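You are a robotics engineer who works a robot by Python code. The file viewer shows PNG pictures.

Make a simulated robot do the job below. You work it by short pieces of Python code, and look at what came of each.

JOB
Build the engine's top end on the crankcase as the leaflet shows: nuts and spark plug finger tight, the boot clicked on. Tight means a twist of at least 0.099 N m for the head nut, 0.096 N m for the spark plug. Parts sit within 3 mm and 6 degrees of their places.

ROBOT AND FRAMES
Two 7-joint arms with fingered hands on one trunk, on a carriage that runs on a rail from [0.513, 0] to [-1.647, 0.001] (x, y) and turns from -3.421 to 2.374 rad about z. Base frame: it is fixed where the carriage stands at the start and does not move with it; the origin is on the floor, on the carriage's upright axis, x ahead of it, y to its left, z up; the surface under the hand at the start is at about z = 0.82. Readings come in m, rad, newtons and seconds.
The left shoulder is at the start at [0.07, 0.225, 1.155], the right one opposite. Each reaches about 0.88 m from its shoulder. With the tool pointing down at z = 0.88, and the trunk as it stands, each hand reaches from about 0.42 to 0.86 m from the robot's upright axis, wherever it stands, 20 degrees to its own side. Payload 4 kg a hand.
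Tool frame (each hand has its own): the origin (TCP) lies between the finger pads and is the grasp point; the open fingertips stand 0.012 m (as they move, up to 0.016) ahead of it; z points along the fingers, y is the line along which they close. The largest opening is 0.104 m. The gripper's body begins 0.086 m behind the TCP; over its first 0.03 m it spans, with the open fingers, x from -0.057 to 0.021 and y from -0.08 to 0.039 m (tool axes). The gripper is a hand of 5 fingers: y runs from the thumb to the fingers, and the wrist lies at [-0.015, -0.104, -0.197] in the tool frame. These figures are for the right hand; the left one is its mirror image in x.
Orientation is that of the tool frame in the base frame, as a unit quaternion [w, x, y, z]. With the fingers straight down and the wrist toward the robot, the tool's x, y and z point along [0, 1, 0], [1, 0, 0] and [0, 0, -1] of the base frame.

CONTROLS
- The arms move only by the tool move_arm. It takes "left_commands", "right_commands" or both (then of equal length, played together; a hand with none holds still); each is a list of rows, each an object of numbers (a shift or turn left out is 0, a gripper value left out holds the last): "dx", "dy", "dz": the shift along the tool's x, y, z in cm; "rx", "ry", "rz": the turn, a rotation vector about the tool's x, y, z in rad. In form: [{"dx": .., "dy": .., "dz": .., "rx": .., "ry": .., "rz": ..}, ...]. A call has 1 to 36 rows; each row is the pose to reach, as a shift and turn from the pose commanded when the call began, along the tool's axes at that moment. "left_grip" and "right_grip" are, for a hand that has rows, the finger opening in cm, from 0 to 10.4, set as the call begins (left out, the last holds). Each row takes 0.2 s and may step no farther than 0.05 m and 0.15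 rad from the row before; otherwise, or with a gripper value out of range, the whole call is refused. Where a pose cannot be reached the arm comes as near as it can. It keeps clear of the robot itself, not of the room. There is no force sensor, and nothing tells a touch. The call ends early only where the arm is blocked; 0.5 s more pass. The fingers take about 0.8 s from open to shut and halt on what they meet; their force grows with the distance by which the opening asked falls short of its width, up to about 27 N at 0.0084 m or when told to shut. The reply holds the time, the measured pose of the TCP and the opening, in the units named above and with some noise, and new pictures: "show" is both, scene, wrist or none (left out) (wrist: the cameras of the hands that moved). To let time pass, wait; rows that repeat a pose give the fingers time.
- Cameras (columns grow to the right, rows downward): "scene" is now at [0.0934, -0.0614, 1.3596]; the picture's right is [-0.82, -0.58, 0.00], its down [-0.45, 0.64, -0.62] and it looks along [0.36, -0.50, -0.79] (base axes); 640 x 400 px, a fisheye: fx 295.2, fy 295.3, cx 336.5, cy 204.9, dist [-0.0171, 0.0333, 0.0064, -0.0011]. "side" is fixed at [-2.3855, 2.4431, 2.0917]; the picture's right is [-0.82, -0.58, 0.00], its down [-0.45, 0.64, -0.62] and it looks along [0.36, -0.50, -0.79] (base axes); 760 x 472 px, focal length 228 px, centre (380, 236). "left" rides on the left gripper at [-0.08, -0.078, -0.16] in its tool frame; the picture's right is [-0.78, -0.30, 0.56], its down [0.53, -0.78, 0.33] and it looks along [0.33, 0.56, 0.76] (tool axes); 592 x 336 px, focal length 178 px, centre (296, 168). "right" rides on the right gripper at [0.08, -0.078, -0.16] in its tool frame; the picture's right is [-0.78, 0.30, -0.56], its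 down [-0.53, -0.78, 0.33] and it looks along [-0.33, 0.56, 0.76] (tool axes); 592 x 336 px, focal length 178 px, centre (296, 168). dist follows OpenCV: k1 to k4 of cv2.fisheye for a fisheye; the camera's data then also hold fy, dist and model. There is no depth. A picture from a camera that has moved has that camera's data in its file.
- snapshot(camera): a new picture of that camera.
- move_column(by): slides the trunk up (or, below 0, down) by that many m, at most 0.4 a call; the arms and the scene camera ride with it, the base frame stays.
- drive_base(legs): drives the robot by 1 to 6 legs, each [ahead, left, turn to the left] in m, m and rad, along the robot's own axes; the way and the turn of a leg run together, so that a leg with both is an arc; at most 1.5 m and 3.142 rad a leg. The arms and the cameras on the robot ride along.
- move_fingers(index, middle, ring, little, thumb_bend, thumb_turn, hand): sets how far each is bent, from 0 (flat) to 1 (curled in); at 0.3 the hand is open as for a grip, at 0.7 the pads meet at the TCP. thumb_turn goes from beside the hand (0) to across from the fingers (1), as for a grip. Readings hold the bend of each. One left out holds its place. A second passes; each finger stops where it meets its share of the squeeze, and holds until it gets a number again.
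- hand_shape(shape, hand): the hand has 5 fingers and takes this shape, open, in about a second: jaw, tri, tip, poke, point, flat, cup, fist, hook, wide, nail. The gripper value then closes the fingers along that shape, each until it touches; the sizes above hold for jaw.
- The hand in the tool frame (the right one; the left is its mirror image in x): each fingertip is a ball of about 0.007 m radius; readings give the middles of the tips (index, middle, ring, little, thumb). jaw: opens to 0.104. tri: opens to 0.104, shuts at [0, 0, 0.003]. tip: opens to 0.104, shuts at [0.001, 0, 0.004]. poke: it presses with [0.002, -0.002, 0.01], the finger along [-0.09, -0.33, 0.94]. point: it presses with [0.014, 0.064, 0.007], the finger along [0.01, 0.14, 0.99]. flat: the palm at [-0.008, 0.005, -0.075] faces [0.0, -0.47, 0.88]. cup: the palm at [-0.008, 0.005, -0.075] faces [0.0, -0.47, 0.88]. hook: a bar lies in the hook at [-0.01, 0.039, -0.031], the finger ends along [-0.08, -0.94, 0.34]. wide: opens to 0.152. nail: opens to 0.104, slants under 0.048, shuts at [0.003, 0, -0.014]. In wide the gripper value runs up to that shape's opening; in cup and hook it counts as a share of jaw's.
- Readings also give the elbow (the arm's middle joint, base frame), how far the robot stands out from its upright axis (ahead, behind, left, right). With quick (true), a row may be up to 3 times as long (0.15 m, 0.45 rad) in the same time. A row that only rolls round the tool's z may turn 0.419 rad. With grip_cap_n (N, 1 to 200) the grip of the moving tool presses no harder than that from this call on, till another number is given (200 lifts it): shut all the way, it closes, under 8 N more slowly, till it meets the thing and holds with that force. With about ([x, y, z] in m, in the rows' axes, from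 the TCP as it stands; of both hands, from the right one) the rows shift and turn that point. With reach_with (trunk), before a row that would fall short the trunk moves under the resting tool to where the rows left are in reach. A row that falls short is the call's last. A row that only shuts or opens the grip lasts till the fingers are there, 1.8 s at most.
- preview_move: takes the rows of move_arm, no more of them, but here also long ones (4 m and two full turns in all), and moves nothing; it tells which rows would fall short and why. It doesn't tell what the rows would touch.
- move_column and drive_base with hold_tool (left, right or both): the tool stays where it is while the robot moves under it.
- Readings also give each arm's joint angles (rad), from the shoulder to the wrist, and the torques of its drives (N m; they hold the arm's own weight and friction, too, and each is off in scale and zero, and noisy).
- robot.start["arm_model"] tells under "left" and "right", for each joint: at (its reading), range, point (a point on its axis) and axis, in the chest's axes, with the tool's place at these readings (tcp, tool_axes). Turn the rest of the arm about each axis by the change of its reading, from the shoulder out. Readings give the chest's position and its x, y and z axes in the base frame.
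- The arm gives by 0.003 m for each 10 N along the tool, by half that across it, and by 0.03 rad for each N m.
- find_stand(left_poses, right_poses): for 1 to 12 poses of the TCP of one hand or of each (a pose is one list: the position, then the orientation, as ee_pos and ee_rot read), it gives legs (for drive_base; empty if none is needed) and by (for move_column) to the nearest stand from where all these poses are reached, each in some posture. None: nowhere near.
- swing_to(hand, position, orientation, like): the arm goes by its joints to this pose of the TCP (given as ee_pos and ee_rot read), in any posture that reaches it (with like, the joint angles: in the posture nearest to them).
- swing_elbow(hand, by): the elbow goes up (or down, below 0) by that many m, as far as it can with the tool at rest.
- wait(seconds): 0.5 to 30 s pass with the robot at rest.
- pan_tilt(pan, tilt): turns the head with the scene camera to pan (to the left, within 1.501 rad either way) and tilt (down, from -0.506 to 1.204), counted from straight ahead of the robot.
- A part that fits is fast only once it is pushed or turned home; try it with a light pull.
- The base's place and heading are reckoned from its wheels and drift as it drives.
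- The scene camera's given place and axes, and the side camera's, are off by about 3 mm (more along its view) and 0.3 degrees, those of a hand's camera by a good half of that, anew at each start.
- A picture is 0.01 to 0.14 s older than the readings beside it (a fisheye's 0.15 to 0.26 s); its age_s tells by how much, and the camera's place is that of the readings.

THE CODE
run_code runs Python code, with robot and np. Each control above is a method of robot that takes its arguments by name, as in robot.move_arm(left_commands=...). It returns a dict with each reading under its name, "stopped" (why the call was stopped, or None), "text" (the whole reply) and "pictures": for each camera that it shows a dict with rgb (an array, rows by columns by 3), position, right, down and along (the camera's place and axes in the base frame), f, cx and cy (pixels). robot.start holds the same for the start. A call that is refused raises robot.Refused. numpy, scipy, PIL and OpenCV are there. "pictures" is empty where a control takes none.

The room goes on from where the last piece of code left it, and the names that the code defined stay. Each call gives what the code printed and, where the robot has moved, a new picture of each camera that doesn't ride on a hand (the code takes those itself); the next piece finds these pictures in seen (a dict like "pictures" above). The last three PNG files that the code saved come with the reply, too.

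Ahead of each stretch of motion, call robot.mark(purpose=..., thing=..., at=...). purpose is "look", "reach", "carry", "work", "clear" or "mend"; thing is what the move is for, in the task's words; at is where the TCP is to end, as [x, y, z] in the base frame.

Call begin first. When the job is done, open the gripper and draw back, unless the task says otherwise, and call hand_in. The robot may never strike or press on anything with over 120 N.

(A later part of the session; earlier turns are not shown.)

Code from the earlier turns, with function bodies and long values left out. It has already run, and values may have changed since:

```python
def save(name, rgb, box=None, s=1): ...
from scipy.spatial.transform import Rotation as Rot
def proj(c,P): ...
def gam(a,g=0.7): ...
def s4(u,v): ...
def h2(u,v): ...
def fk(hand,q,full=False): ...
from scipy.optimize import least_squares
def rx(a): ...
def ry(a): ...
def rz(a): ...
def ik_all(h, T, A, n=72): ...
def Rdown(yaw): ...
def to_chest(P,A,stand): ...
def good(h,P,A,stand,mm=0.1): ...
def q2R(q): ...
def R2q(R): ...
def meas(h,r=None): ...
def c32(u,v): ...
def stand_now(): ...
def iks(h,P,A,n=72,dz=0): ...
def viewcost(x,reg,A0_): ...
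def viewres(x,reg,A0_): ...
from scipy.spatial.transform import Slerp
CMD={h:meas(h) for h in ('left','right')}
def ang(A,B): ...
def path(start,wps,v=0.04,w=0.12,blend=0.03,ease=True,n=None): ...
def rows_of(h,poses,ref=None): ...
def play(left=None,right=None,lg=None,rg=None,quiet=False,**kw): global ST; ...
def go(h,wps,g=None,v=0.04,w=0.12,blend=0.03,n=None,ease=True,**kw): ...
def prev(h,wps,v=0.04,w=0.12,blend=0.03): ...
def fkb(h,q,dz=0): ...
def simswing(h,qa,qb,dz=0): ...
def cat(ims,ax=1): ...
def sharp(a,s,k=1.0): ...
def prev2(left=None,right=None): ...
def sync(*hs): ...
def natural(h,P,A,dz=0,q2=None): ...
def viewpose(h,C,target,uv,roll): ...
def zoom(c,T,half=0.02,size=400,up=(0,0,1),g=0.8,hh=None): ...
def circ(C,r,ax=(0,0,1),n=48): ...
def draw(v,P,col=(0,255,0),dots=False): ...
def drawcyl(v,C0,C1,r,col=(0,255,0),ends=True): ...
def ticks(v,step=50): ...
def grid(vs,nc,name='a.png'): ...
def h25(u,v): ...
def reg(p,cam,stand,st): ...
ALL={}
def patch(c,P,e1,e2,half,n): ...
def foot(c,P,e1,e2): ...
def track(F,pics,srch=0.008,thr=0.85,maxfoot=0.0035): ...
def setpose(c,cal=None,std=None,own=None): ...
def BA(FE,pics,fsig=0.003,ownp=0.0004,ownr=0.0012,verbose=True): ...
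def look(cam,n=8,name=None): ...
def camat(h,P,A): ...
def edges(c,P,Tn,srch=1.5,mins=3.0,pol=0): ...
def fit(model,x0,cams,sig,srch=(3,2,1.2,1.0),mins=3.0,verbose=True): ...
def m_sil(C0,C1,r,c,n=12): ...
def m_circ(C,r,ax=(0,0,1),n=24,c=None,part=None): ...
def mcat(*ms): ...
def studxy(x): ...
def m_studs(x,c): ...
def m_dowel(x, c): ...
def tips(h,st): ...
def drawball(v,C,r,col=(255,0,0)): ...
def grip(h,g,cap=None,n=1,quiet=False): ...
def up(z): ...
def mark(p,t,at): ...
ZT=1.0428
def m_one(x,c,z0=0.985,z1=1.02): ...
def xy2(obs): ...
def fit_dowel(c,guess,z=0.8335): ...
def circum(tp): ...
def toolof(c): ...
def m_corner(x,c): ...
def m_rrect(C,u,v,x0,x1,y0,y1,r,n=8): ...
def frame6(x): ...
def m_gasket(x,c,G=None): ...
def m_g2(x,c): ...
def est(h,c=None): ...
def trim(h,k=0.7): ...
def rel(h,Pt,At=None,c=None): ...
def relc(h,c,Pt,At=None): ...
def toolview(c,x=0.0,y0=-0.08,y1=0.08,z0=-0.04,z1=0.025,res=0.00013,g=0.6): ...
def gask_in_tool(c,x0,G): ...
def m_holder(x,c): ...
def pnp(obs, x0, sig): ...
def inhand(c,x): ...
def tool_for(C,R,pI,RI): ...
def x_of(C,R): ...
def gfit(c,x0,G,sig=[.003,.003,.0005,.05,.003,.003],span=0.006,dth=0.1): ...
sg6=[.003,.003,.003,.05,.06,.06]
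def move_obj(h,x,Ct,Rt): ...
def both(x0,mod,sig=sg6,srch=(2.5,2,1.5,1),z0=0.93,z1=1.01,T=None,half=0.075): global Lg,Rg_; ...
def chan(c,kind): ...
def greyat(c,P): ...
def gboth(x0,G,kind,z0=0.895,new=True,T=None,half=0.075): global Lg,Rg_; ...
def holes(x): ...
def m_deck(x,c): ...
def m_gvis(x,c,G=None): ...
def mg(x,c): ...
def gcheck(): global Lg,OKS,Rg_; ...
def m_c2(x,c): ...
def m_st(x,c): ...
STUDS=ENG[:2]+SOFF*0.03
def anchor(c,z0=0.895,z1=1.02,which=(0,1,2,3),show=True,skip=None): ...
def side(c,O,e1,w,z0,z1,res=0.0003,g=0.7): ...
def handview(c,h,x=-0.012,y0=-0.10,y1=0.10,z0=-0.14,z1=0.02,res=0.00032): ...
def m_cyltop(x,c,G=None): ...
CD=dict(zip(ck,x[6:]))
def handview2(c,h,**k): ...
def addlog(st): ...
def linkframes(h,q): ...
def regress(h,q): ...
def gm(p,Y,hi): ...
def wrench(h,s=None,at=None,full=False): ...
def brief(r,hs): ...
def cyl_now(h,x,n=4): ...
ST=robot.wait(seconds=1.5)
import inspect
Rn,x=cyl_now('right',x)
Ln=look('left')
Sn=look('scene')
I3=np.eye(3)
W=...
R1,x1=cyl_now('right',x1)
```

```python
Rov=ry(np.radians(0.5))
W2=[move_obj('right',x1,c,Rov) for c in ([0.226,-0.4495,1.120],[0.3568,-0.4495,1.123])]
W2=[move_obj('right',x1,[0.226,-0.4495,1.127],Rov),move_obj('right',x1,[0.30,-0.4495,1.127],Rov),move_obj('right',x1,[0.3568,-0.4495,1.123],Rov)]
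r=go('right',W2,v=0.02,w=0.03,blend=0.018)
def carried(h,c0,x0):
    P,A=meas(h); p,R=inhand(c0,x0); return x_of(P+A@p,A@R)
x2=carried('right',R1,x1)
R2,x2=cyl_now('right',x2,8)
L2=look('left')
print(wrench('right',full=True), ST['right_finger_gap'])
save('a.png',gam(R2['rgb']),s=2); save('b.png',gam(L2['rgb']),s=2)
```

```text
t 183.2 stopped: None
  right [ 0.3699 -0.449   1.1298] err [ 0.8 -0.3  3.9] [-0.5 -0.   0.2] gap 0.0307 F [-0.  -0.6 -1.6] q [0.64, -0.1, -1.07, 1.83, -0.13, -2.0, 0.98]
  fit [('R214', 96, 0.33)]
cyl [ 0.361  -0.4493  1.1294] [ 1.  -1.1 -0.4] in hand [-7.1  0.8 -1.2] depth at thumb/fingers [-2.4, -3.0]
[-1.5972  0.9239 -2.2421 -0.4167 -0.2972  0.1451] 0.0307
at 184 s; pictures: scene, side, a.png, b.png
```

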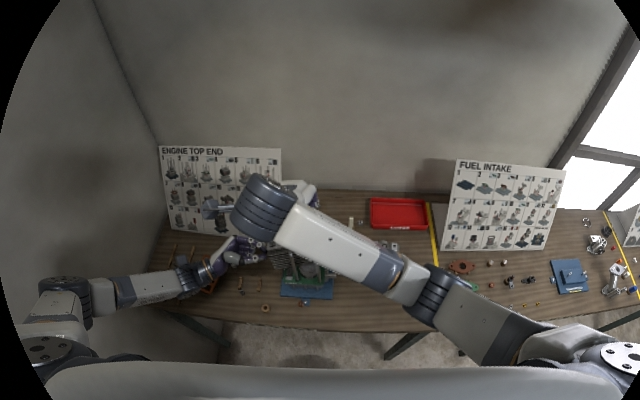

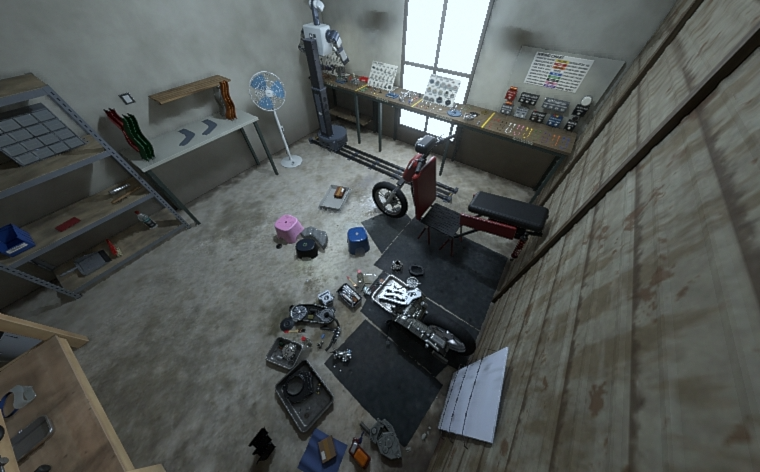

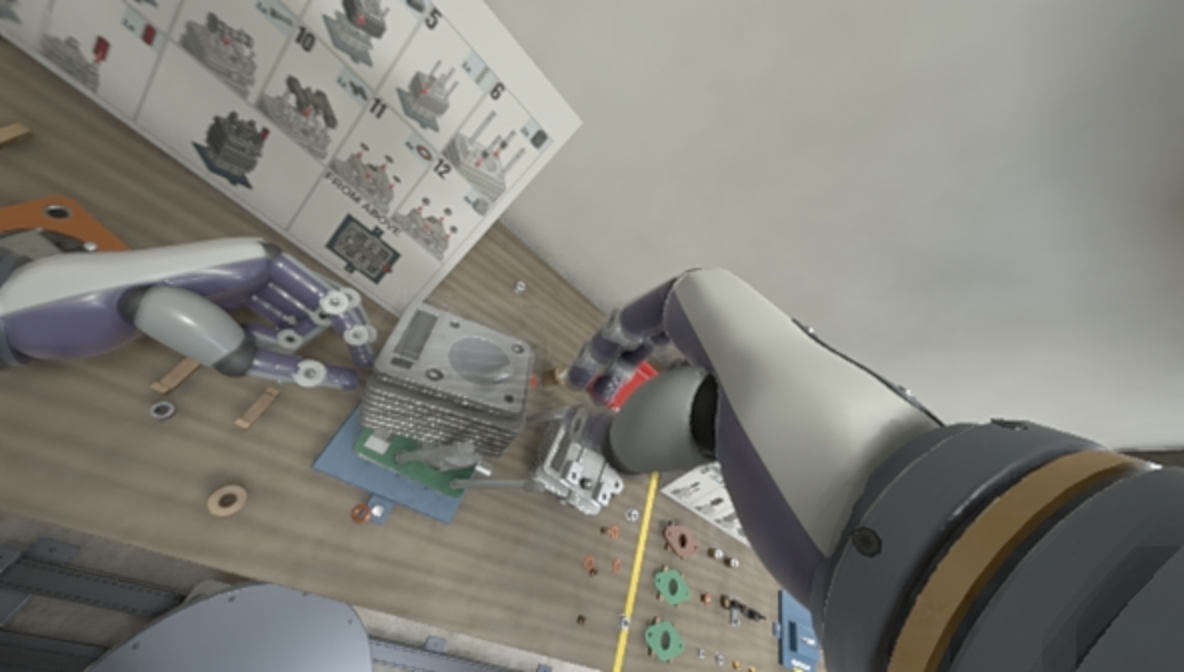

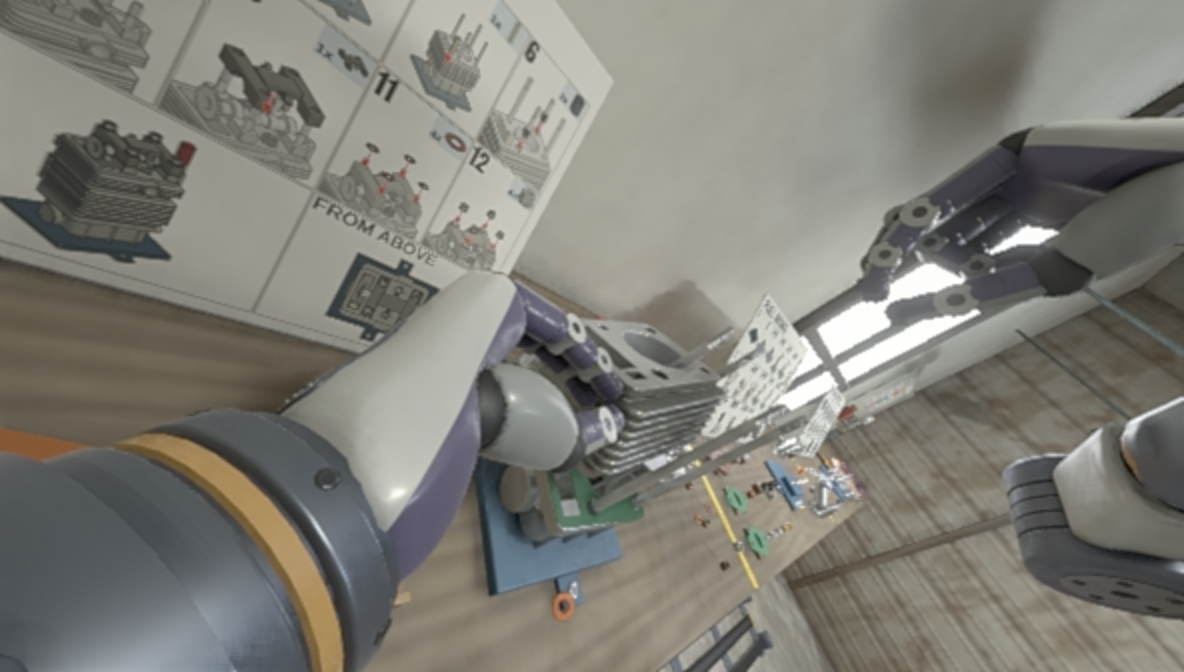

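```python
import time
time.sleep(1.0)
R3=look('right'); L3=look('left'); S3=look('scene')
T=[0.37,-0.47,0.97]
grid([zoom(R3,T,0.11,700),zoom(L3,T,0.11,700)],2,'a.png')
save('b.png',gam(R3['rgb']),s=2)
grid([zoom(S3,T,0.16,700)],1,'c.png')
```

```text
at 184 s; pictures: a.png, b.png, c.png
```

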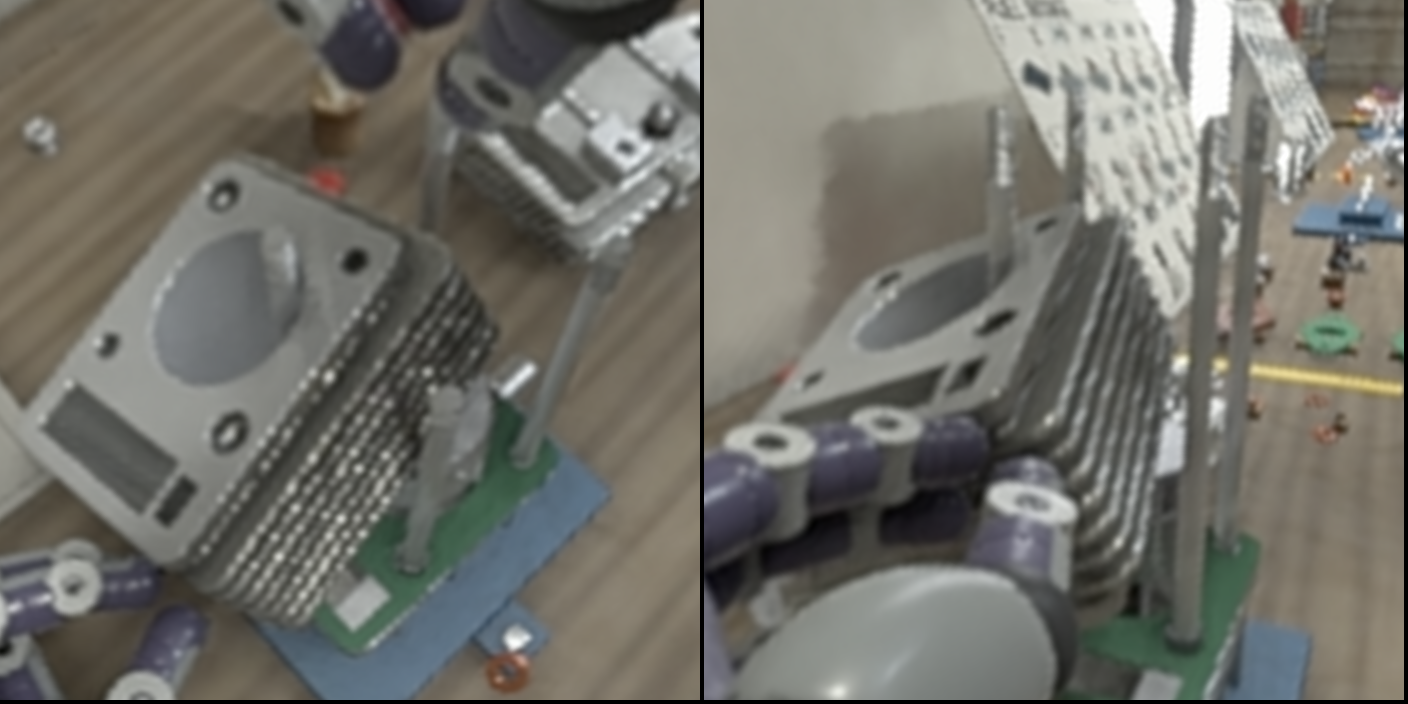

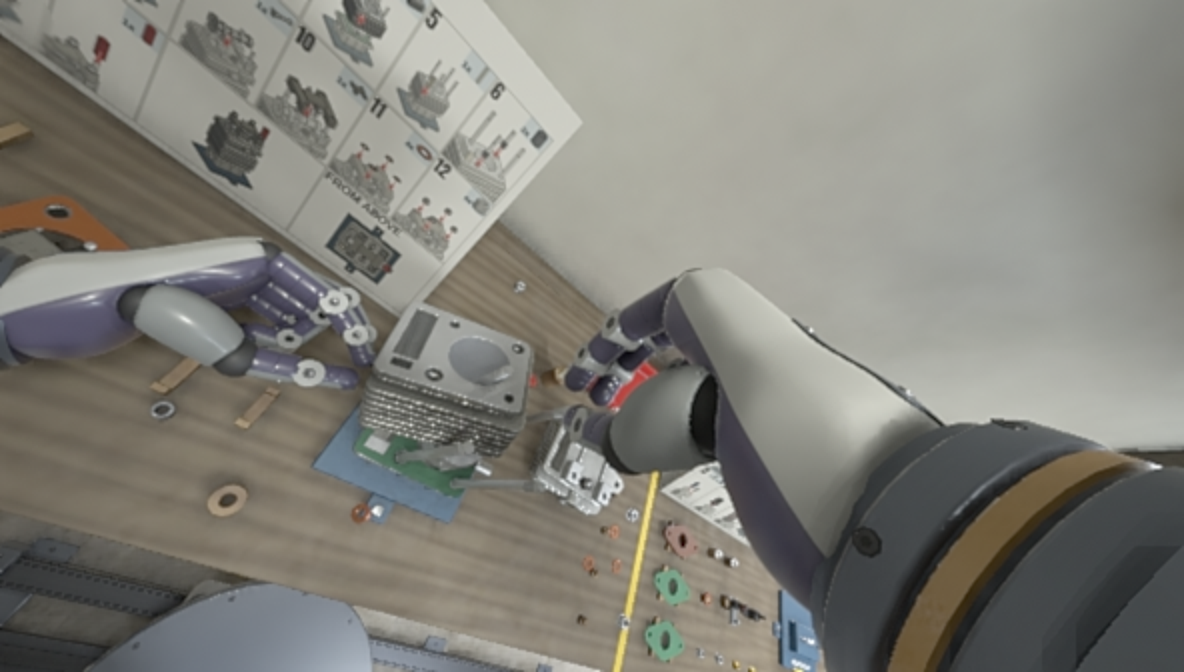

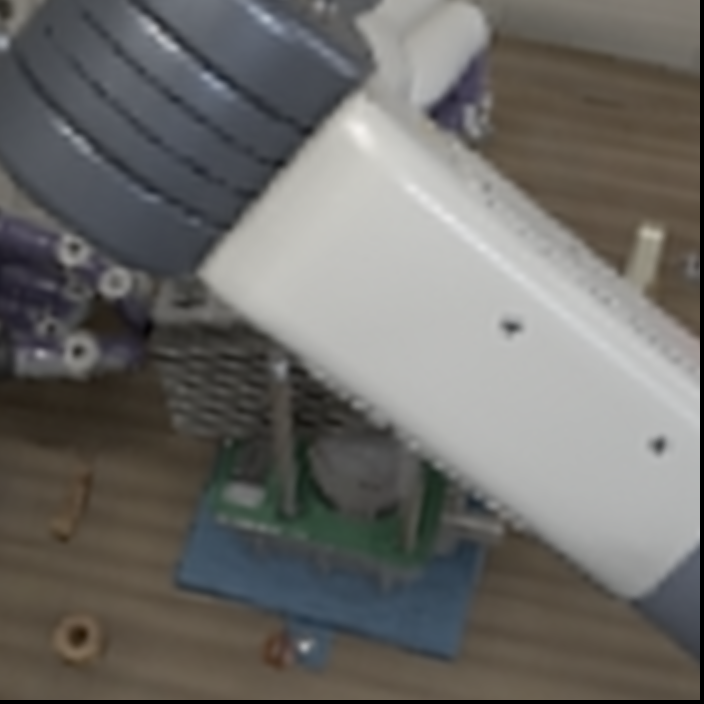

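```python
vR=zoom(R3,T,0.11,700); vL=zoom(L3,T,0.11,700)
obs=[(vR,(229,432),(0.03,0.03,0)),(vR,(107,345),(0.03,-0.03,0)),(vR,(355,261),(-0.03,0.03,0)),(vR,(223,194),(-0.03,-0.03,0)),(vR,(175,502),(0.054,0.029,0)),
     (vL,(995-704,320),(0.03,0.03,0)),(vL,(812-704,378),(0.03,-0.03,0)),(vL,(1046-704,223),(-0.03,0.03,0)),(vL,(888-704,277),(-0.03,-0.03,0)),(vL,(964-704,372),(0.054,0.029,0))]
def f(x):
    C,R=frame6(x); return np.concatenate([proj(v,C+R@np.array(p))-np.array(uv) for v,uv,p in obs])
s=least_squares(f,[0.40,-0.49,0.99,0,0.2,0.2],x_scale=[.01]*3+[.1]*3); print(s.x[:3],np.degrees(s.x[3:]),np.abs(s.fun).max())
xf=fit(m_cyltop,s.x,[R3,L3],sg6,srch=(2,1.5,1)); print(xf[:3],np.degrees(xf[3:])); Cf,Rf_=frame6(xf); print(Rf_)
print('left',wrench('left',full=True),meas('left')[0]); print(tips('left',ST))
def boxpts(C,R,u0,u1,w,z0,z1):
    return [np.array([C+R@[u,v,z] for u,v in((u0,-w),(u1,-w),(u1,w),(u0,w),(u0,-w))]) for z in (z0,z1)]
for v in (vR,vL):
    draw(v,m_cyltop(xf,R3)[0],dots=True)
    for b in boxpts(Cf,Rf_,-0.049,0.071,0.05,-0.009,-0.061): draw(v,b,(255,0,0))
    for k in range(4): drawcyl(v,[*STUDS[k],0.89],[*STUDS[k],ZT],0.004,(255,255,0))
grid([vR,vL],2,'a.png')
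```

```text
[ 0.3931 -0.499   0.9907] [ 7.3093 20.2527 15.4252] 1.9238334123240577
  fit [('R216', 142, 0.16), ('L217', 137, 0.22)]
[ 0.3929 -0.4991  0.9899] [ 7.5897 20.1208 15.2878]
[[ 0.9626 -0.0818  0.2583]
 [ 0.1698  0.925  -0.3399]
 [-0.2111  0.371   0.9043]]
left [-1.0492  0.6236  0.9224  0.1109 -0.2324  0.3474] [ 0.4684 -0.4494  0.9745]
[[ 0.4636 -0.4586  0.9826]
 [ 0.465  -0.4584  0.9656]
 [ 0.5262 -0.4423  0.9559]
 [ 0.533  -0.441   0.9435]
 [ 0.4658 -0.4393  0.9738]]
at 184 s; pictures: a.png
```

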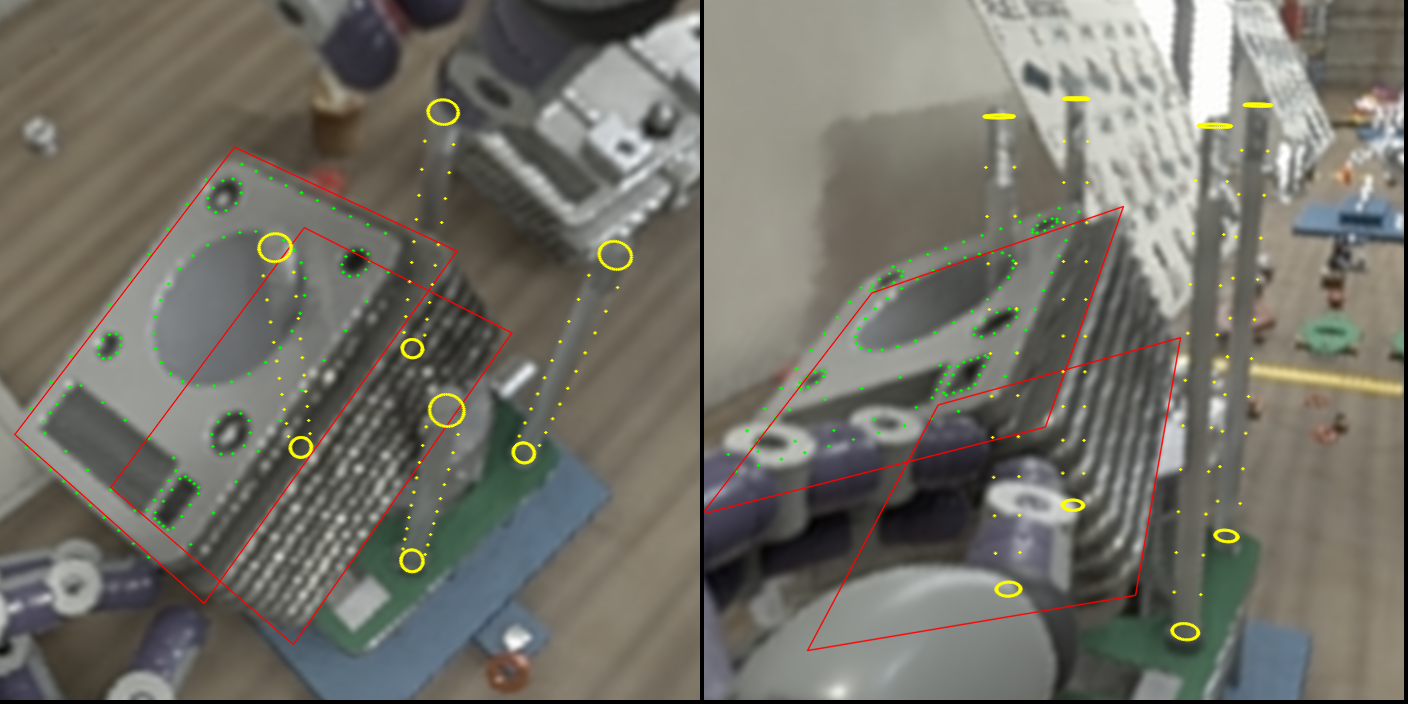

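```python
tab=[]
for c in ALL.values():
    s=c.get('st') or {}
    for h in ('left','right'):
        if h+'_fingertips' in s: tab.append((round(s[h+'_finger_gap'],3),h[0],np.round(np.array(s[h+'_fingertips'])*1000).astype(int).tolist()))
seenk=set()
for t in sorted(tab):
    if (t[0],t[1]) not in seenk: seenk.add((t[0],t[1])); print(t)
print([k for k in ST.keys()])
print(ST['left_joint angles'],ST['left_elbow'] if 'left_elbow' in ST else None)
print([ (j['range']) for j in robot.start['arm_model']['right']['joints']] if 'joints' in robot.start['arm_model']['right'] else robot.start['arm_model']['right'].keys())
```

```text
(0.001, 'l', [[-10, 10, 5], [9, 5, 4], [26, -3, -66], [37, -6, -71], [0, -9, 4]])
(0.002, 'l', [[-10, 10, 5], [9, 6, 2], [26, -3, -66], [37, -6, -71], [0, -9, 4]])
(0.004, 'l', [[-9, 5, 3], [10, 10, 5], [25, -5, -65], [37, -6, -70], [0, -11, 4]])
(0.005, 'l', [[-8, 8, 4], [10, 9, 4], [25, -5, -63], [37, -6, -70], [-1, -10, 3]])
(0.006, 'l', [[-9, 11, 4], [9, 9, 5], [25, -7, -54], [36, -8, -62], [0, -13, 3]])
(0.024, 'l', [[-9, 20, 4], [9, 20, 4], [25, -7, -54], [36, -8, -62], [0, -22, 3]])
(0.026, 'l', [[-10, 20, 4], [9, 20, 4], [25, -7, -55], [37, -8, -62], [0, -21, 3]])
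(0.028, 'l', [[-10, 20, 4], [9, 21, 2], [25, -7, -55], [36, -8, -62], [0, -21, 4]])
(0.031, 'r', [[8, 18, 2], [-9, 21, -1], [-25, -4, -66], [-37, -6, -71], [3, 2, -4]])
(0.037, 'l', [[-9, 25, 4], [9, 25, 3], [25, -7, -54], [37, -8, -61], [0, -26, 3]])
(0.041, 'l', [[-9, 25, 4], [9, 28, 3], [25, -7, -60], [36, -6, -66], [0, -29, 3]])
(0.058, 'l', [[-9, 36, 4], [8, 36, 4], [26, -7, -55], [37, -8, -62], [0, -37, 3]])
(0.061, 'l', [[-8, 37, 4], [9, 37, 4], [26, -7, -55], [37, -8, -62], [0, -38, 3]])
(0.073, 'l', [[-9, 42, 3], [9, 44, 5], [25, -6, -59], [37, -7, -64], [0, -41, 4]])
(0.075, 'l', [[-9, 46, 3], [10, 43, 4], [25, -6, -62], [37, -7, -68], [0, -47, 4]])
(0.075, 'r', [[8, 47, 4], [-9, 46, 4], [-25, -4, -66], [-37, -6, -71], [1, -44, 3]])
(0.076, 'l', [[-9, 45, 4], [9, 41, 4], [26, -6, -66], [38, -5, -69], [0, -47, 3]])
(0.08, 'l', [[-8, 47, 4], [9, 45, 4], [25, -6, -63], [37, -6, -68], [0, -46, 3]])
(0.082, 'l', [[-8, 48, 4], [9, 46, 2], [25, -5, -64], [37, -6, -70], [0, -48, 3]])
(0.085, 'l', [[-9, 50, 4], [9, 49, 4], [25, -7, -55], [37, -8, -62], [0, -54, 2]])
(0.088, 'r', [[5, 46, 5], [-11, 47, 4], [-27, 44, 0], [-43, 47, -14], [1, -46, 5]])
(0.09, 'r', [[5, 46, 5], [-11, 47, 4], [-27, 45, 0], [-42, 47, -14], [0, -46, 6]])
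(0.091, 'l', [[-9, 52, 4], [9, 52, 4], [25, -7, -55], [36, -7, -62], [0, -54, 2]])
(0.092, 'l', [[-9, 53, 4], [9, 53, 4], [25, -7, -56], [37, -8, -62], [1, -54, 3]])
(0.092, 'r', [[6, 48, 5], [-11, 48, 3], [-27, 47, 2], [-42, 47, -15], [1, -48, 5]])
(0.093, 'l', [[-8, 53, 4], [9, 54, 4], [25, -7, -55], [37, -8, -62], [1, -58, 2]])
(0.094, 'l', [[-8, 53, 4], [9, 54, 4], [25, -7, -55], [37, -8, -62], [0, -55, 3]])
(0.096, 'l', [[-9, 56, 4], [10, 56, 5], [26, -7, -55], [37, -8, -62], [1, -58, 3]])
(0.096, 'r', [[8, 58, 3], [-9, 59, 4], [-25, -8, -50], [-38, -9, -58], [0, -59, 3]])
(0.097, 'l', [[-9, 56, 4], [9, 56, 4], [23, -7, -55], [37, -7, -61], [0, -57, 2]])
(0.103, 'r', [[6, 58, 4], [-11, 59, 4], [-28, 58, 1], [-44, 57, -19], [0, -59, 2]])
(0.104, 'l', [[-7, 58, 4], [12, 58, 4], [28, 60, 0], [43, 58, -19], [0, -59, 2]])
(0.104, 'r', [[6, 58, 4], [-11, 59, 4], [-28, 58, 1], [-44, 57, -19], [0, -59, 2]])
(0.127, 'r', [[6, 69, -4], [-10, 70, -3], [-28, 71, -7], [-43, 67, -27], [0, -70, -5]])
['stopped', 'text', 't', 'left_ee_pos', 'left_ee_rot', 'left_finger_gap', 'left_shape', 'left_bend', 'left_fingertips', 'left_joint angles', 'left_joint torques', 'left_elbow', 'right_ee_pos', 'right_ee_rot', 'right_finger_gap', 'right_shape', 'right_bend', 'right_fingertips', 'right_joint angles', 'right_joint torques', 'right_elbow', "right joints allow a turn about the tool's z of", 'trunk travel left (down, up)', 'robot x, y, heading', 'stands out', 'chest position', 'chest axes', 'head pan, tilt', 'pictures']
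[0.564, 0.89, -1.555, 1.25, 0.597, 0.883, 1.798] [0.7536, -0.1724, 1.2337]
dict_keys(['at', 'range', 'point', 'axis', 'slides', 'tcp', 'tool_axes'])
at 184 s; pictures: none, as the robot has not moved
```

```python
np.set_printoptions(precision=3,suppress=True,linewidth=160)
def claw(h,C,R,back=0.0,p=np.radians(12),hz=-0.026,vc=0.0,uf=(-0.049,0.071)):
    u,v,n=R.T; s=1 if h=='right' else -1
    zt=s*u*np.cos(p)-n*np.sin(p); yt=-v; A=np.c_[np.cross(yt,zt),yt,zt]
    return np.asarray(C)+u*(uf[0] if s>0 else uf[1])+n*hz+v*vc-s*u*(0.012+back),A
keys=[('pick',Cf,Rf_),('upright',np.array([0.393,-0.487,1.03]),I3),('high',np.array([0.393,-0.487,1.125]),I3),('hover',np.array([0.3568,-0.4495,1.122]),I3),('seat',np.array([0.3568,-0.4495,0.954]),I3)]
for h in ('right','left'):
    for nm,C,R in keys:
        P,A=claw(h,C,R); o=iks(h,P,A,n=36)
        o=o[(np.abs(o[:,2])<2.2)&(o[:,0]>-0.9)&(np.abs(o[:,4])<2.3)]
        print(h,nm,P); print(o[::2])
```

```text
39  0.272 -0.491  1.815 -2.046  0.46  -2.537 -0.033 -0.112  1.099  0.465]
 [-0.018  0.15  -0.367  1.815 -2.037  0.586 -2.665  0.004 -0.092  1.09   0.337]
 [-0.059  0.023 -0.251  1.815 -2.054  0.711 -2.772  0.045 -0.078  1.087  0.23 ]
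 [-0.085 -0.108 -0.139  1.815 -2.087  0.836 -2.869  0.087 -0.068  1.09   0.133]
 [-0.096 -0.241 -0.029  1.815 -2.132  0.957 -2.962  0.129 -0.063  1.097  0.04 ]]
right hover [ 0.296 -0.45   1.096]
[[ 1.116  0.75  -2.07   1.93  -1.184 -0.685 -2.558 -0.163 -0.316  1.305  0.444]
 [ 0.934  0.802 -1.837  1.93  -1.201 -0.548 -2.652 -0.176 -0.285  1.275  0.35 ]
 [ 0.734  0.822 -1.586  1.93  -1.191 -0.411 -2.769 -0.182 -0.251  1.245  0.233]
 [ 0.532  0.807 -1.334  1.93  -1.117 -0.276 -2.946 -0.179 -0.217  1.215  0.056]
 [ 0.348  0.758 -1.098  1.93  -0.824 -0.152  2.942 -0.169 -0.183  1.187  0.06 ]
 [ 0.068  0.585 -0.712  1.93   0.986 -0.196  0.93  -0.128 -0.12   1.139  0.583]
 [-0.027  0.473 -0.558  1.93   1.157 -0.326  0.656 -0.097 -0.092  1.12   0.583]
 [-0.099  0.35  -0.424  1.93   1.199 -0.463  0.51  -0.062 -0.068  1.105  0.583]
 [-0.151  0.22  -0.304  1.93   1.197 -0.6    0.404 -0.022 -0.049  1.096  0.583]
 [-0.185  0.085 -0.194  1.93   1.173 -0.737  0.315  0.021 -0.036  1.091  0.486]
 [-0.205 -0.053 -0.088  1.93   1.137 -0.872  0.232  0.066 -0.028  1.091  0.348]
 [-0.21  -0.193  0.016  1.93   1.091 -1.004  0.152  0.11  -0.026  1.097  0.209]
 [-0.2   -0.332  0.124  1.93   1.037 -1.133  0.07   0.154 -0.029  1.108  0.07 ]]
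right seat [ 0.296 -0.45   0.928]
[[ 0.859  0.468 -2.169  1.32  -1.541 -0.873 -2.129 -0.082 -0.311  1.216  0.397]
 [ 0.756  0.518 -1.98   1.32  -1.681 -0.763 -2.123 -0.097 -0.287  1.201  0.586]
 [ 0.641  0.55  -1.781  1.32  -1.84  -0.655 -2.091 -0.107 -0.26   1.185  0.785]
 [ 0.519  0.561 -1.576  1.32  -2.033 -0.553 -2.022 -0.111 -0.232  1.169  0.829]
 [ 0.398  0.551 -1.372  1.32  -2.278 -0.461 -1.897 -0.109 -0.204  1.153  0.584]
 [ 0.282  0.52  -1.172  1.32   0.542  0.389  1.449 -0.102 -0.176  1.138  0.922]
 [ 0.089  0.406 -0.804  1.32  -0.293  0.361  2.052 -0.072 -0.125  1.112  0.807]
 [-0.042  0.24  -0.481  1.32   2.181 -0.492 -0.658 -0.024 -0.085  1.095  0.641]
 [-0.083  0.144 -0.333  1.32   1.958 -0.589 -0.556  0.005 -0.07   1.09   0.546]
 [-0.11   0.044 -0.19   1.32   1.779 -0.694 -0.502  0.036 -0.061  1.088  0.446]
 [-0.123 -0.059 -0.05   1.32   1.628 -0.803 -0.48   0.068 -0.056  1.089  0.343]
 [-0.121 -0.163  0.091  1.32   1.493 -0.913 -0.482  0.1   -0.055  1.092  0.239]
 [-0.103 -0.265  0.235  1.32   1.368 -1.022 -0.501  0.132 -0.06   1.098  0.136]
 [-0.07  -0.364  0.386  1.32   1.248 -1.128 -0.533  0.161 -0.07   1.107  0.037]]
left pick [ 0.466 -0.476  0.949]
[[ 0.868 -0.25   2.094  1.207 -0.104 -1.895 -0.67   0.439 -0.312  1.205  0.112]
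 [ 0.681 -0.316  1.749  1.207  0.247 -1.88  -0.456  0.418 -0.269  1.17   0.085]
 [ 0.479 -0.317  1.394  1.207  0.583 -1.798 -0.263  0.416 -0.219  1.137  0.085]
 [ 0.292 -0.251  1.049  1.207  0.891 -1.661 -0.111  0.434 -0.169  1.111  0.151]
 [ 0.14  -0.13   0.728  1.207  1.176 -1.486 -0.007  0.469 -0.124  1.094  0.272]
 [ 0.035  0.031  0.431  1.207  1.451 -1.29   0.045  0.517 -0.09   1.089  0.432]
 [-0.019  0.215  0.145  1.207  1.737 -1.087  0.04   0.573 -0.072  1.096  0.616]
 [-0.019  0.406 -0.147  1.207  2.064 -0.894 -0.038  0.629 -0.07   1.114  0.798]
 [ 0.047  0.589 -0.471  1.207 -0.67   0.738  2.924  0.68  -0.085  1.141  0.078]
 [ 0.197  0.74  -0.856  1.207 -0.162  0.655  2.634  0.718 -0.117  1.174  0.368]
 [ 0.437  0.83  -1.319  1.207  0.381  0.678  2.306  0.739 -0.16   1.209  0.696]
 [ 0.722  0.83  -1.822  1.207 -2.293 -0.796 -1.082  0.741 -0.209  1.242  0.57 ]
 [ 0.852  0.795 -2.062  1.207 -2.097 -0.878 -1.163  0.734 -0.235  1.256  0.504]]
left upright [ 0.476 -0.487  1.004]
[[ 0.686 -0.346  1.565  1.35   0.383 -1.995 -0.691  0.409 -0.271  1.175  0.012]
 [ 0.467 -0.308  1.216  1.35   0.725 -1.877 -0.487  0.418 -0.219  1.137  0.093]
 [ 0.367 -0.263  1.049  1.35  -2.262  1.797  2.735  0.43  -0.192  1.121  0.138]
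 [ 0.277 -0.203  0.889  1.35  -2.116  1.705  2.801  0.448 -0.167  1.108  0.198]
 [ 0.199 -0.13   0.737  1.35  -1.978  1.606  2.852  0.469 -0.144  1.099  0.15 ]
 [ 0.134 -0.047  0.592  1.35  -1.845  1.5    2.89   0.495 -0.123  1.093  0.112]
 [ 0.081  0.045  0.454  1.35  -1.714  1.39   2.913  0.523 -0.105  1.091  0.089]
 [ 0.041  0.143  0.318  1.35  -1.582  1.278  2.922  0.553 -0.092  1.093  0.08 ]
 [ 0.014  0.245  0.185  1.35  -1.446  1.167  2.915  0.584 -0.082  1.099  0.087]
 [ 0.001  0.35   0.05   1.35  -1.301  1.057  2.891  0.616 -0.077  1.109  0.111]
 [ 0.003  0.456 -0.09   1.35  -1.143  0.951  2.845  0.646 -0.076  1.122  0.157]
 [ 0.023  0.56  -0.239  1.35  -0.965  0.854  2.775  0.675 -0.08   1.138  0.227]
 [ 0.13   0.754 -0.582  1.35  -0.529  0.701  2.541  0.724 -0.102  1.177  0.461]
 [ 0.354  0.901 -1.027  1.35   0.014  0.643  2.192  0.756 -0.139  1.221  0.81 ]
 [ 0.696  0.958 -1.58   1.35   0.553  0.706  1.847  0.769 -0.187  1.265  0.985]
 [ 1.035  0.897 -2.131  1.35  -2.158 -0.863 -1.522  0.759 -0.239  1.304  0.435]]
left high [ 0.476 -0.487  1.099]
[[ 0.431 -0.35   1.042  1.661  0.854 -1.945 -0.173  0.402 -0.21   1.137  0.051]
 [ 0.323 -0.279  0.887  1.661  0.995 -1.84  -0.089  0.423 -0.181  1.118  0.123]
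 [ 0.15  -0.095  0.61   1.661  1.241 -1.602  0.028  0.479 -0.129  1.095  0.306]
 [ 0.033  0.125  0.367  1.661  1.464 -1.343  0.085  0.548 -0.089  1.092  0.527]
 [-0.031  0.367  0.138  1.661  1.693 -1.079  0.083  0.622 -0.066  1.111  0.768]
 [-0.036  0.617 -0.104  1.661  1.971 -0.824 -0.001  0.692 -0.063  1.149  0.852]
 [ 0.049  0.858 -0.406  1.661 -0.768  0.604  2.913  0.75  -0.081  1.201  0.089]
 [ 0.307  1.061 -0.863  1.661 -0.143  0.485  2.452  0.789 -0.116  1.261  0.55 ]
 [ 0.834  1.149 -1.581  1.661  0.552  0.541  1.92   0.803 -0.166  1.322  0.852]]
left hover [ 0.44  -0.45   1.096]
[[ 0.211 -0.389  0.861  1.809  1.004 -1.845 -0.098  0.385 -0.145  1.117  0.012]
 [ 0.028 -0.189  0.582  1.809  1.23  -1.591  0.027  0.445 -0.089  1.092  0.213]
 [-0.091  0.049  0.347  1.809  1.429 -1.318  0.094  0.52  -0.048  1.088  0.451]
 [-0.155  0.308  0.131  1.809  1.631 -1.037  0.107  0.601 -0.027  1.105  0.704]
 [-0.161  0.574 -0.093  1.809  1.88  -0.76   0.041  0.679 -0.028  1.142  0.704]
 [-0.08   0.833 -0.372  1.809  2.273 -0.512 -0.189  0.744 -0.051  1.193  0.589]
 [ 0.015  0.952 -0.559  1.809 -0.552  0.42   2.715  0.769 -0.071  1.222  0.287]
 [ 0.41   1.132 -1.129  1.809  0.328  0.386  1.988  0.8   -0.122  1.284  0.704]
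 [ 1.051  1.141 -1.941  1.809 -2.165 -0.562 -1.646  0.803 -0.183  1.343  0.625]]
left seat [ 0.44  -0.45   0.928]
[[ 0.836 -0.273  2.104  1.189 -0.103 -1.931 -1.163  0.431 -0.303  1.198  0.076]
 [ 0.65  -0.339  1.754  1.189  0.257 -1.916 -0.95   0.41  -0.259  1.165  0.062]
 [ 0.449 -0.34   1.393  1.189  0.601 -1.832 -0.759  0.408 -0.21   1.135  0.062]
 [ 0.263 -0.274  1.043  1.189  0.915 -1.694 -0.611  0.425 -0.16   1.11   0.127]
 [ 0.183 -0.22   0.877  1.189  1.063 -1.61  -0.555  0.441 -0.137  1.101  0.181]
 [ 0.114 -0.154  0.718  1.189  1.205 -1.519 -0.513  0.46  -0.116  1.094  0.248]
 [ 0.057 -0.078  0.564  1.189  1.345 -1.423 -0.483  0.483 -0.098  1.09   0.324]
 [ 0.013  0.006  0.416  1.189  1.485 -1.323 -0.467  0.508 -0.083  1.088  0.407]
 [-0.019  0.095  0.271  1.189  1.627 -1.223 -0.466  0.535 -0.072  1.09   0.497]
 [-0.038  0.188  0.127  1.189  1.775 -1.123 -0.48   0.564 -0.066  1.094  0.589]
 [-0.044  0.283 -0.018  1.189  1.933 -1.027 -0.512  0.592 -0.063  1.101  0.684]
 [-0.034  0.377 -0.168  1.189  2.105 -0.936 -0.564  0.62  -0.065  1.11   0.757]
 [-0.009  0.469 -0.325  1.189  2.295 -0.855 -0.64   0.646 -0.072  1.122  0.567]
 [ 0.034  0.556 -0.493  1.189 -0.634  0.787  2.4    0.67  -0.082  1.135  0.602]
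 [ 0.182  0.703 -0.874  1.189 -0.148  0.71   2.128  0.708 -0.114  1.165  0.874]
 [ 0.411  0.789 -1.324  1.189  0.366  0.732  1.825  0.729 -0.158  1.198  1.154]
 [ 0.68   0.79  -1.809  1.189  0.819  0.845  1.591  0.731 -0.208  1.228  0.756]
 [ 0.804  0.757 -2.043  1.189  1.012  0.925  1.512  0.724 -0.233  1.242  0.523]]
at 184 s; pictures: none, as the robot has not moved
```

```python
PR,AR=claw('right',Cf,Rf_,vc=0.001); PL,AL=claw('left',Cf,Rf_)
A0=CMD['right'][1]
def slerpA(A,B,t): return Slerp([0,1],Rot.from_matrix([A,B]))(t).as_matrix()
wr=[(np.array([0.315,-0.462,1.11]),slerpA(A0,AR,0.3)),(np.array([0.268,-0.49,1.06]),slerpA(A0,AR,0.72)),(PR+[-0.05,0,0.012],AR)]
pr=path(CMD['right'],wr,v=0.035,w=0.12)
pl=path(CMD['left'],[(CMD['left'][0]+[0.024,0.004,0],CMD['left'][1])],n=len(pr))
def simik(h,poses,q0=None,show=True):
    q=np.array(q0 if q0 is not None else ST[h+'_joint angles'],float); c,Rc=stand_now(); out=[]
    for P,A in poses:
        for it in range(12):
            T,A_,Pj,X=fk(h,q,True); e=np.r_[Rc.T@(P-c)-T,Rot.from_matrix(Rc.T@A@A_.T).as_rotvec()]
            J=np.c_[np.cross(X,T-Pj),X].T; q=q+0.5*np.linalg.lstsq(J,e,rcond=None)[0]
        out.append(np.r_[q,fkb(h,q)[2][3]])
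    out=np.array(out)
    if show: print(out[::max(1,len(out)//8)],out[-1])
    return out
o=simik('right',pr)
prev2(left=pl,right=pr);
```

```text
[[ 0.606 -0.065 -1.028  1.865 -0.104 -1.969  0.988  0.094 -0.277  1.156]
 [ 0.549 -0.    -0.94   1.936 -0.039 -1.9    0.999  0.071 -0.265  1.144]
 [ 0.488  0.06  -0.846  1.991  0.039 -1.822  1.004  0.049 -0.249  1.134]
 [ 0.427  0.111 -0.75   2.023  0.128 -1.731  1.005  0.029 -0.233  1.125]
 [ 0.366  0.153 -0.659  2.026  0.224 -1.627  0.998  0.013 -0.215  1.118]
 [ 0.308  0.186 -0.571  2.009  0.328 -1.519  0.981 -0.    -0.198  1.113]
 [ 0.256  0.213 -0.488  1.976  0.443 -1.414  0.952 -0.011 -0.182  1.109]
 [ 0.211  0.232 -0.415  1.925  0.565 -1.313  0.909 -0.019 -0.168  1.106]
 [ 0.171  0.234 -0.362  1.849  0.685 -1.209  0.85  -0.021 -0.156  1.103]
 [ 0.14   0.22  -0.326  1.748  0.808 -1.105  0.769 -0.018 -0.146  1.101]
 [ 0.122  0.2   -0.296  1.629  0.951 -1.019  0.662 -0.012 -0.14   1.098]
 [ 0.119  0.187 -0.281  1.563  1.03  -0.986  0.597 -0.008 -0.139  1.097]] [ 0.119  0.187 -0.281  1.563  1.03  -0.986  0.597 -0.008 -0.139  1.097]
12 rows: every row is in reach
at 184 s; pictures: scene, side
```

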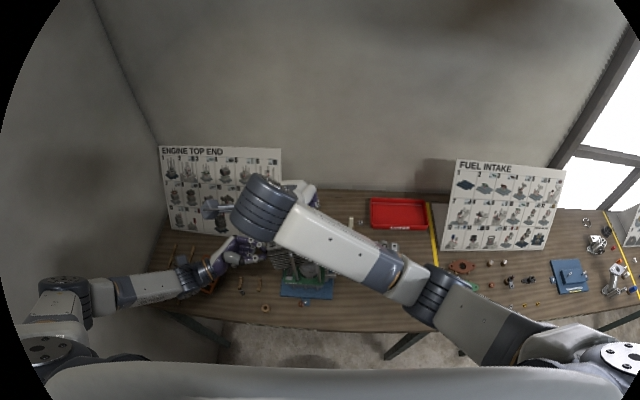

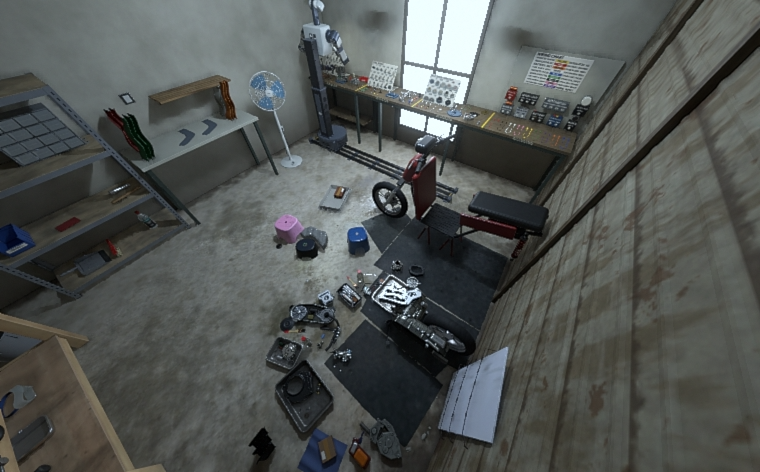

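```python
mark('mend','cylinder',PR)
r=play(left=pl,right=pr,rg=6.2)
R4=look('right'); L4=look('left')
xf2=fit(m_cyltop,xf,[R4,L4],sg6,srch=(3,2,1.5,1)); print(xf2[:3],np.degrees(xf2[3:]))
def showcyl(cams,x,half=0.1,size=700,name='a.png',G=None):
    C,R=frame6(x); vs=[]
    for c in cams:
        v=zoom(c,C-0.03*R[:,2],half,size); draw(v,m_cyltop(x,c)[0],dots=True)
        for b in boxpts(C,R,-0.049,0.071,0.05,-0.009,-0.061): draw(v,b,(255,0,0),dots=True)
        for k in range(4): draw(v,circ([*STUDS[k],ZT],0.004),(255,255,0))
        vs.append(v)
    grid(vs,2,name)
showcyl([R4,L4],xf2)
```

```text
t 186.9 stopped: None
  left [ 0.49  -0.446  0.976] err [-1.7 -0.2  0.6] [-0.3 -0.  -0. ] gap 0.0057 F [-0.4  0.2  0.4] q [0.56, 0.92, -1.56, 1.23, 0.58, 0.93, 1.83]
  right [ 0.278 -0.5    0.992] err [0.3 0.  0.6] [-0.3 -0.2  0.3] gap 0.0626 F [-0.9  0.9  0.4] q [0.18, 0.34, -0.47, 1.57, 1.13, -0.83, 0.69]
  fit [('R219', 125, 0.37), ('L220', 119, 0.4)]
[ 0.395 -0.498  0.99 ] [ 6.071 22.201 17.71 ]
at 187 s; pictures: scene, side, a.png
```

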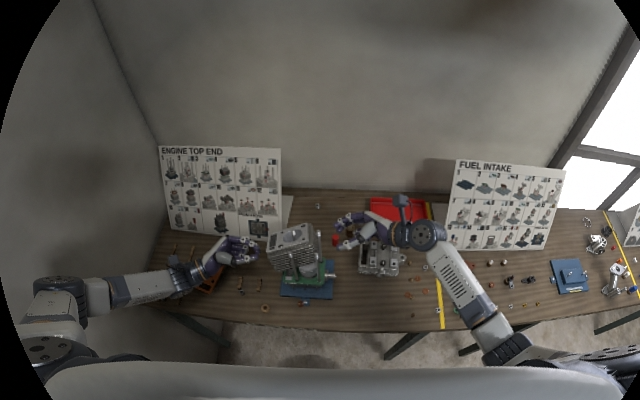

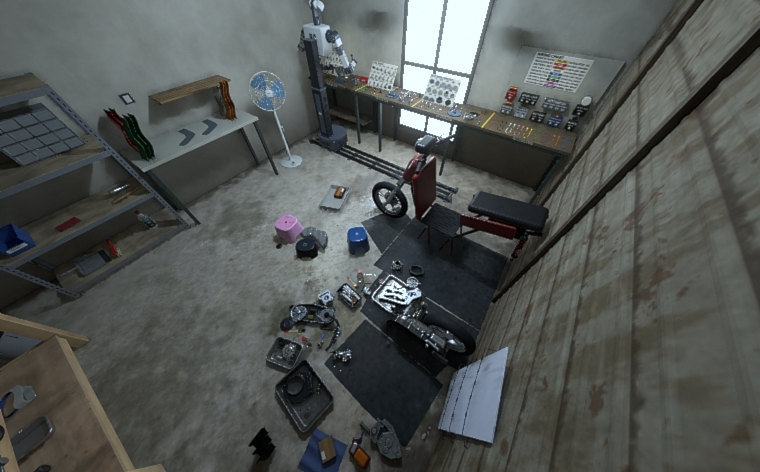

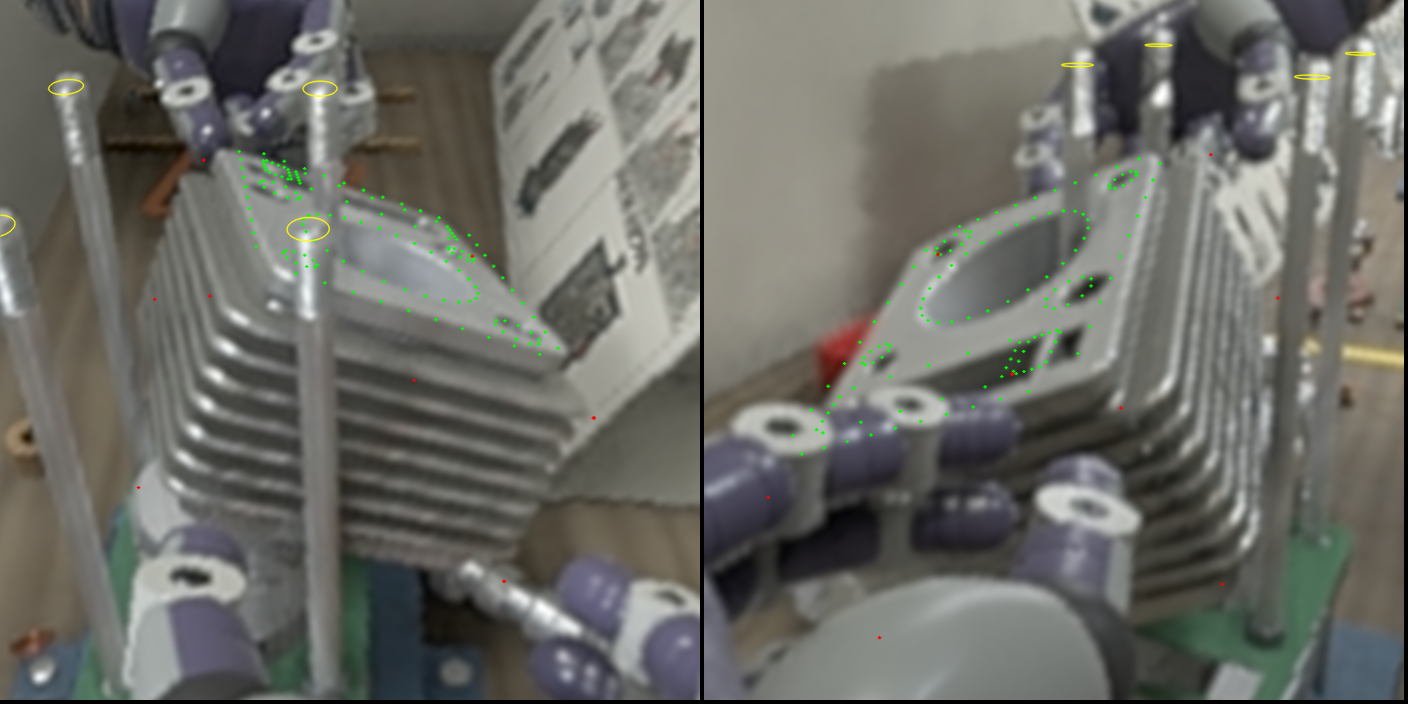

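```python
Tc=Cf-0.03*Rf_[:,2]
vR=zoom(R4,Tc,0.085,760); vL=zoom(L4,Tc,0.085,760)
for v in (vR,vL):
    draw(v,m_cyltop(xf,R4)[0],dots=True); ticks(v,50)
grid([vR,vL],2,'a.png')
```

```text
at 187 s; pictures: a.png
```

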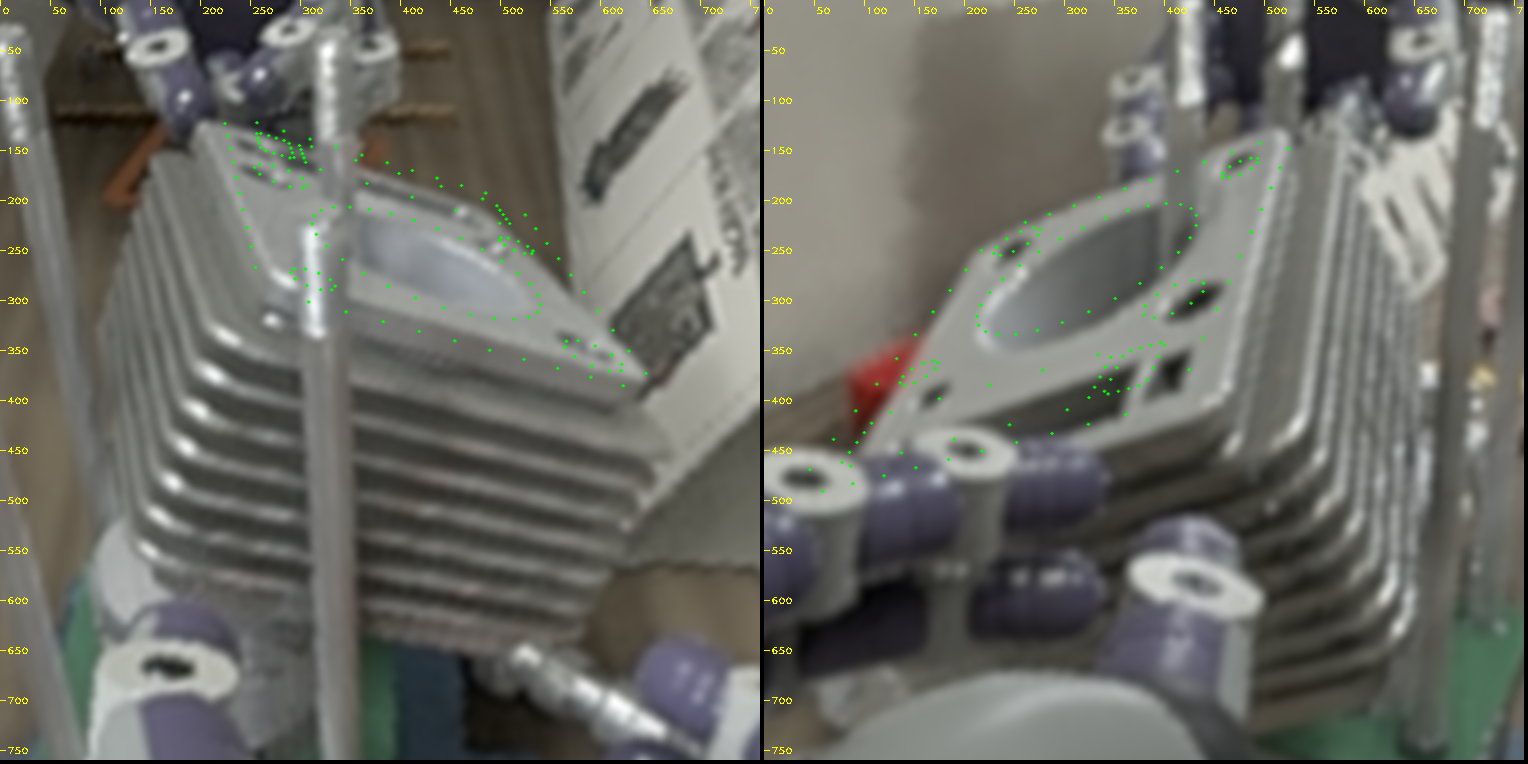

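```python
anchor(R4,0.99,1.035,(0,2,3),skip=lambda P:P[0]<0.25 or P[2]>0.87 and P[1]>-0.56); anchor(L4,0.90,1.035,(0,2),skip=lambda P:P[0]<0.25)
vR2=zoom(R4,Tc,0.085,760); vL2=zoom(L4,Tc,0.085,760)
# picked in the earlier (unanchored) zooms: take them back to raw pixels
def rawpix(c,v,uv,own):
    c['own']=np.zeros(6); setpose(c); o,d=v['position'],v['along']+(uv[0]-v['cx'])/v['f']*v['right']+(uv[1]-v['cy'])/v['f']*v['down']; p=proj(c,o+d); c['own']=own; setpose(c); return p
oR,oL=R4['own'].copy(),L4['own'].copy()
obs=[(L4,rawpix(L4,vL,uv,oL),p) for uv,p in (((428,301),(.03,.03,0)),((168,397),(.03,-.03,0)),((476,160),(-.03,.03,0)),((248,252),(-.03,-.03,0)),((406,372),(.054,.029,0)))]+[(R4,rawpix(R4,vR,uv,oR),p) for uv,p in (((588,350),(-.03,-.03,0)),((497,245),(.03,-.03,0)),((277,178),(.03,.03,0)),((252,148),(.054,.029,0)))]
s=least_squares(f,xf,x_scale=[.01]*3+[.1]*3); print(s.x[:3],np.degrees(s.x[3:]),np.abs(s.fun).max())
xf2=fit(m_cyltop,s.x,[R4,L4],[0.001]*3+[0.02]*3,srch=(1,1)); print(xf2[:3],np.degrees(xf2[3:]))
showcyl([R4,L4],xf2,0.09)
```

```text
anchor R219 7 102 [-0.3  0.7 -0.  -0.1  0.2  1. ]
  anchor L220 27 58 [ 0.4 -0.3 -1.3  1.  -0.4 -0.3]
[ 0.396 -0.497  0.988] [11.776 21.586 18.208] 1.3933490110654247
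  fit [('R219', 132, 0.2), ('L220', 137, 0.35)]
[ 0.396 -0.496  0.988] [11.742 21.032 18.195]
at 187 s; pictures: a.png
```

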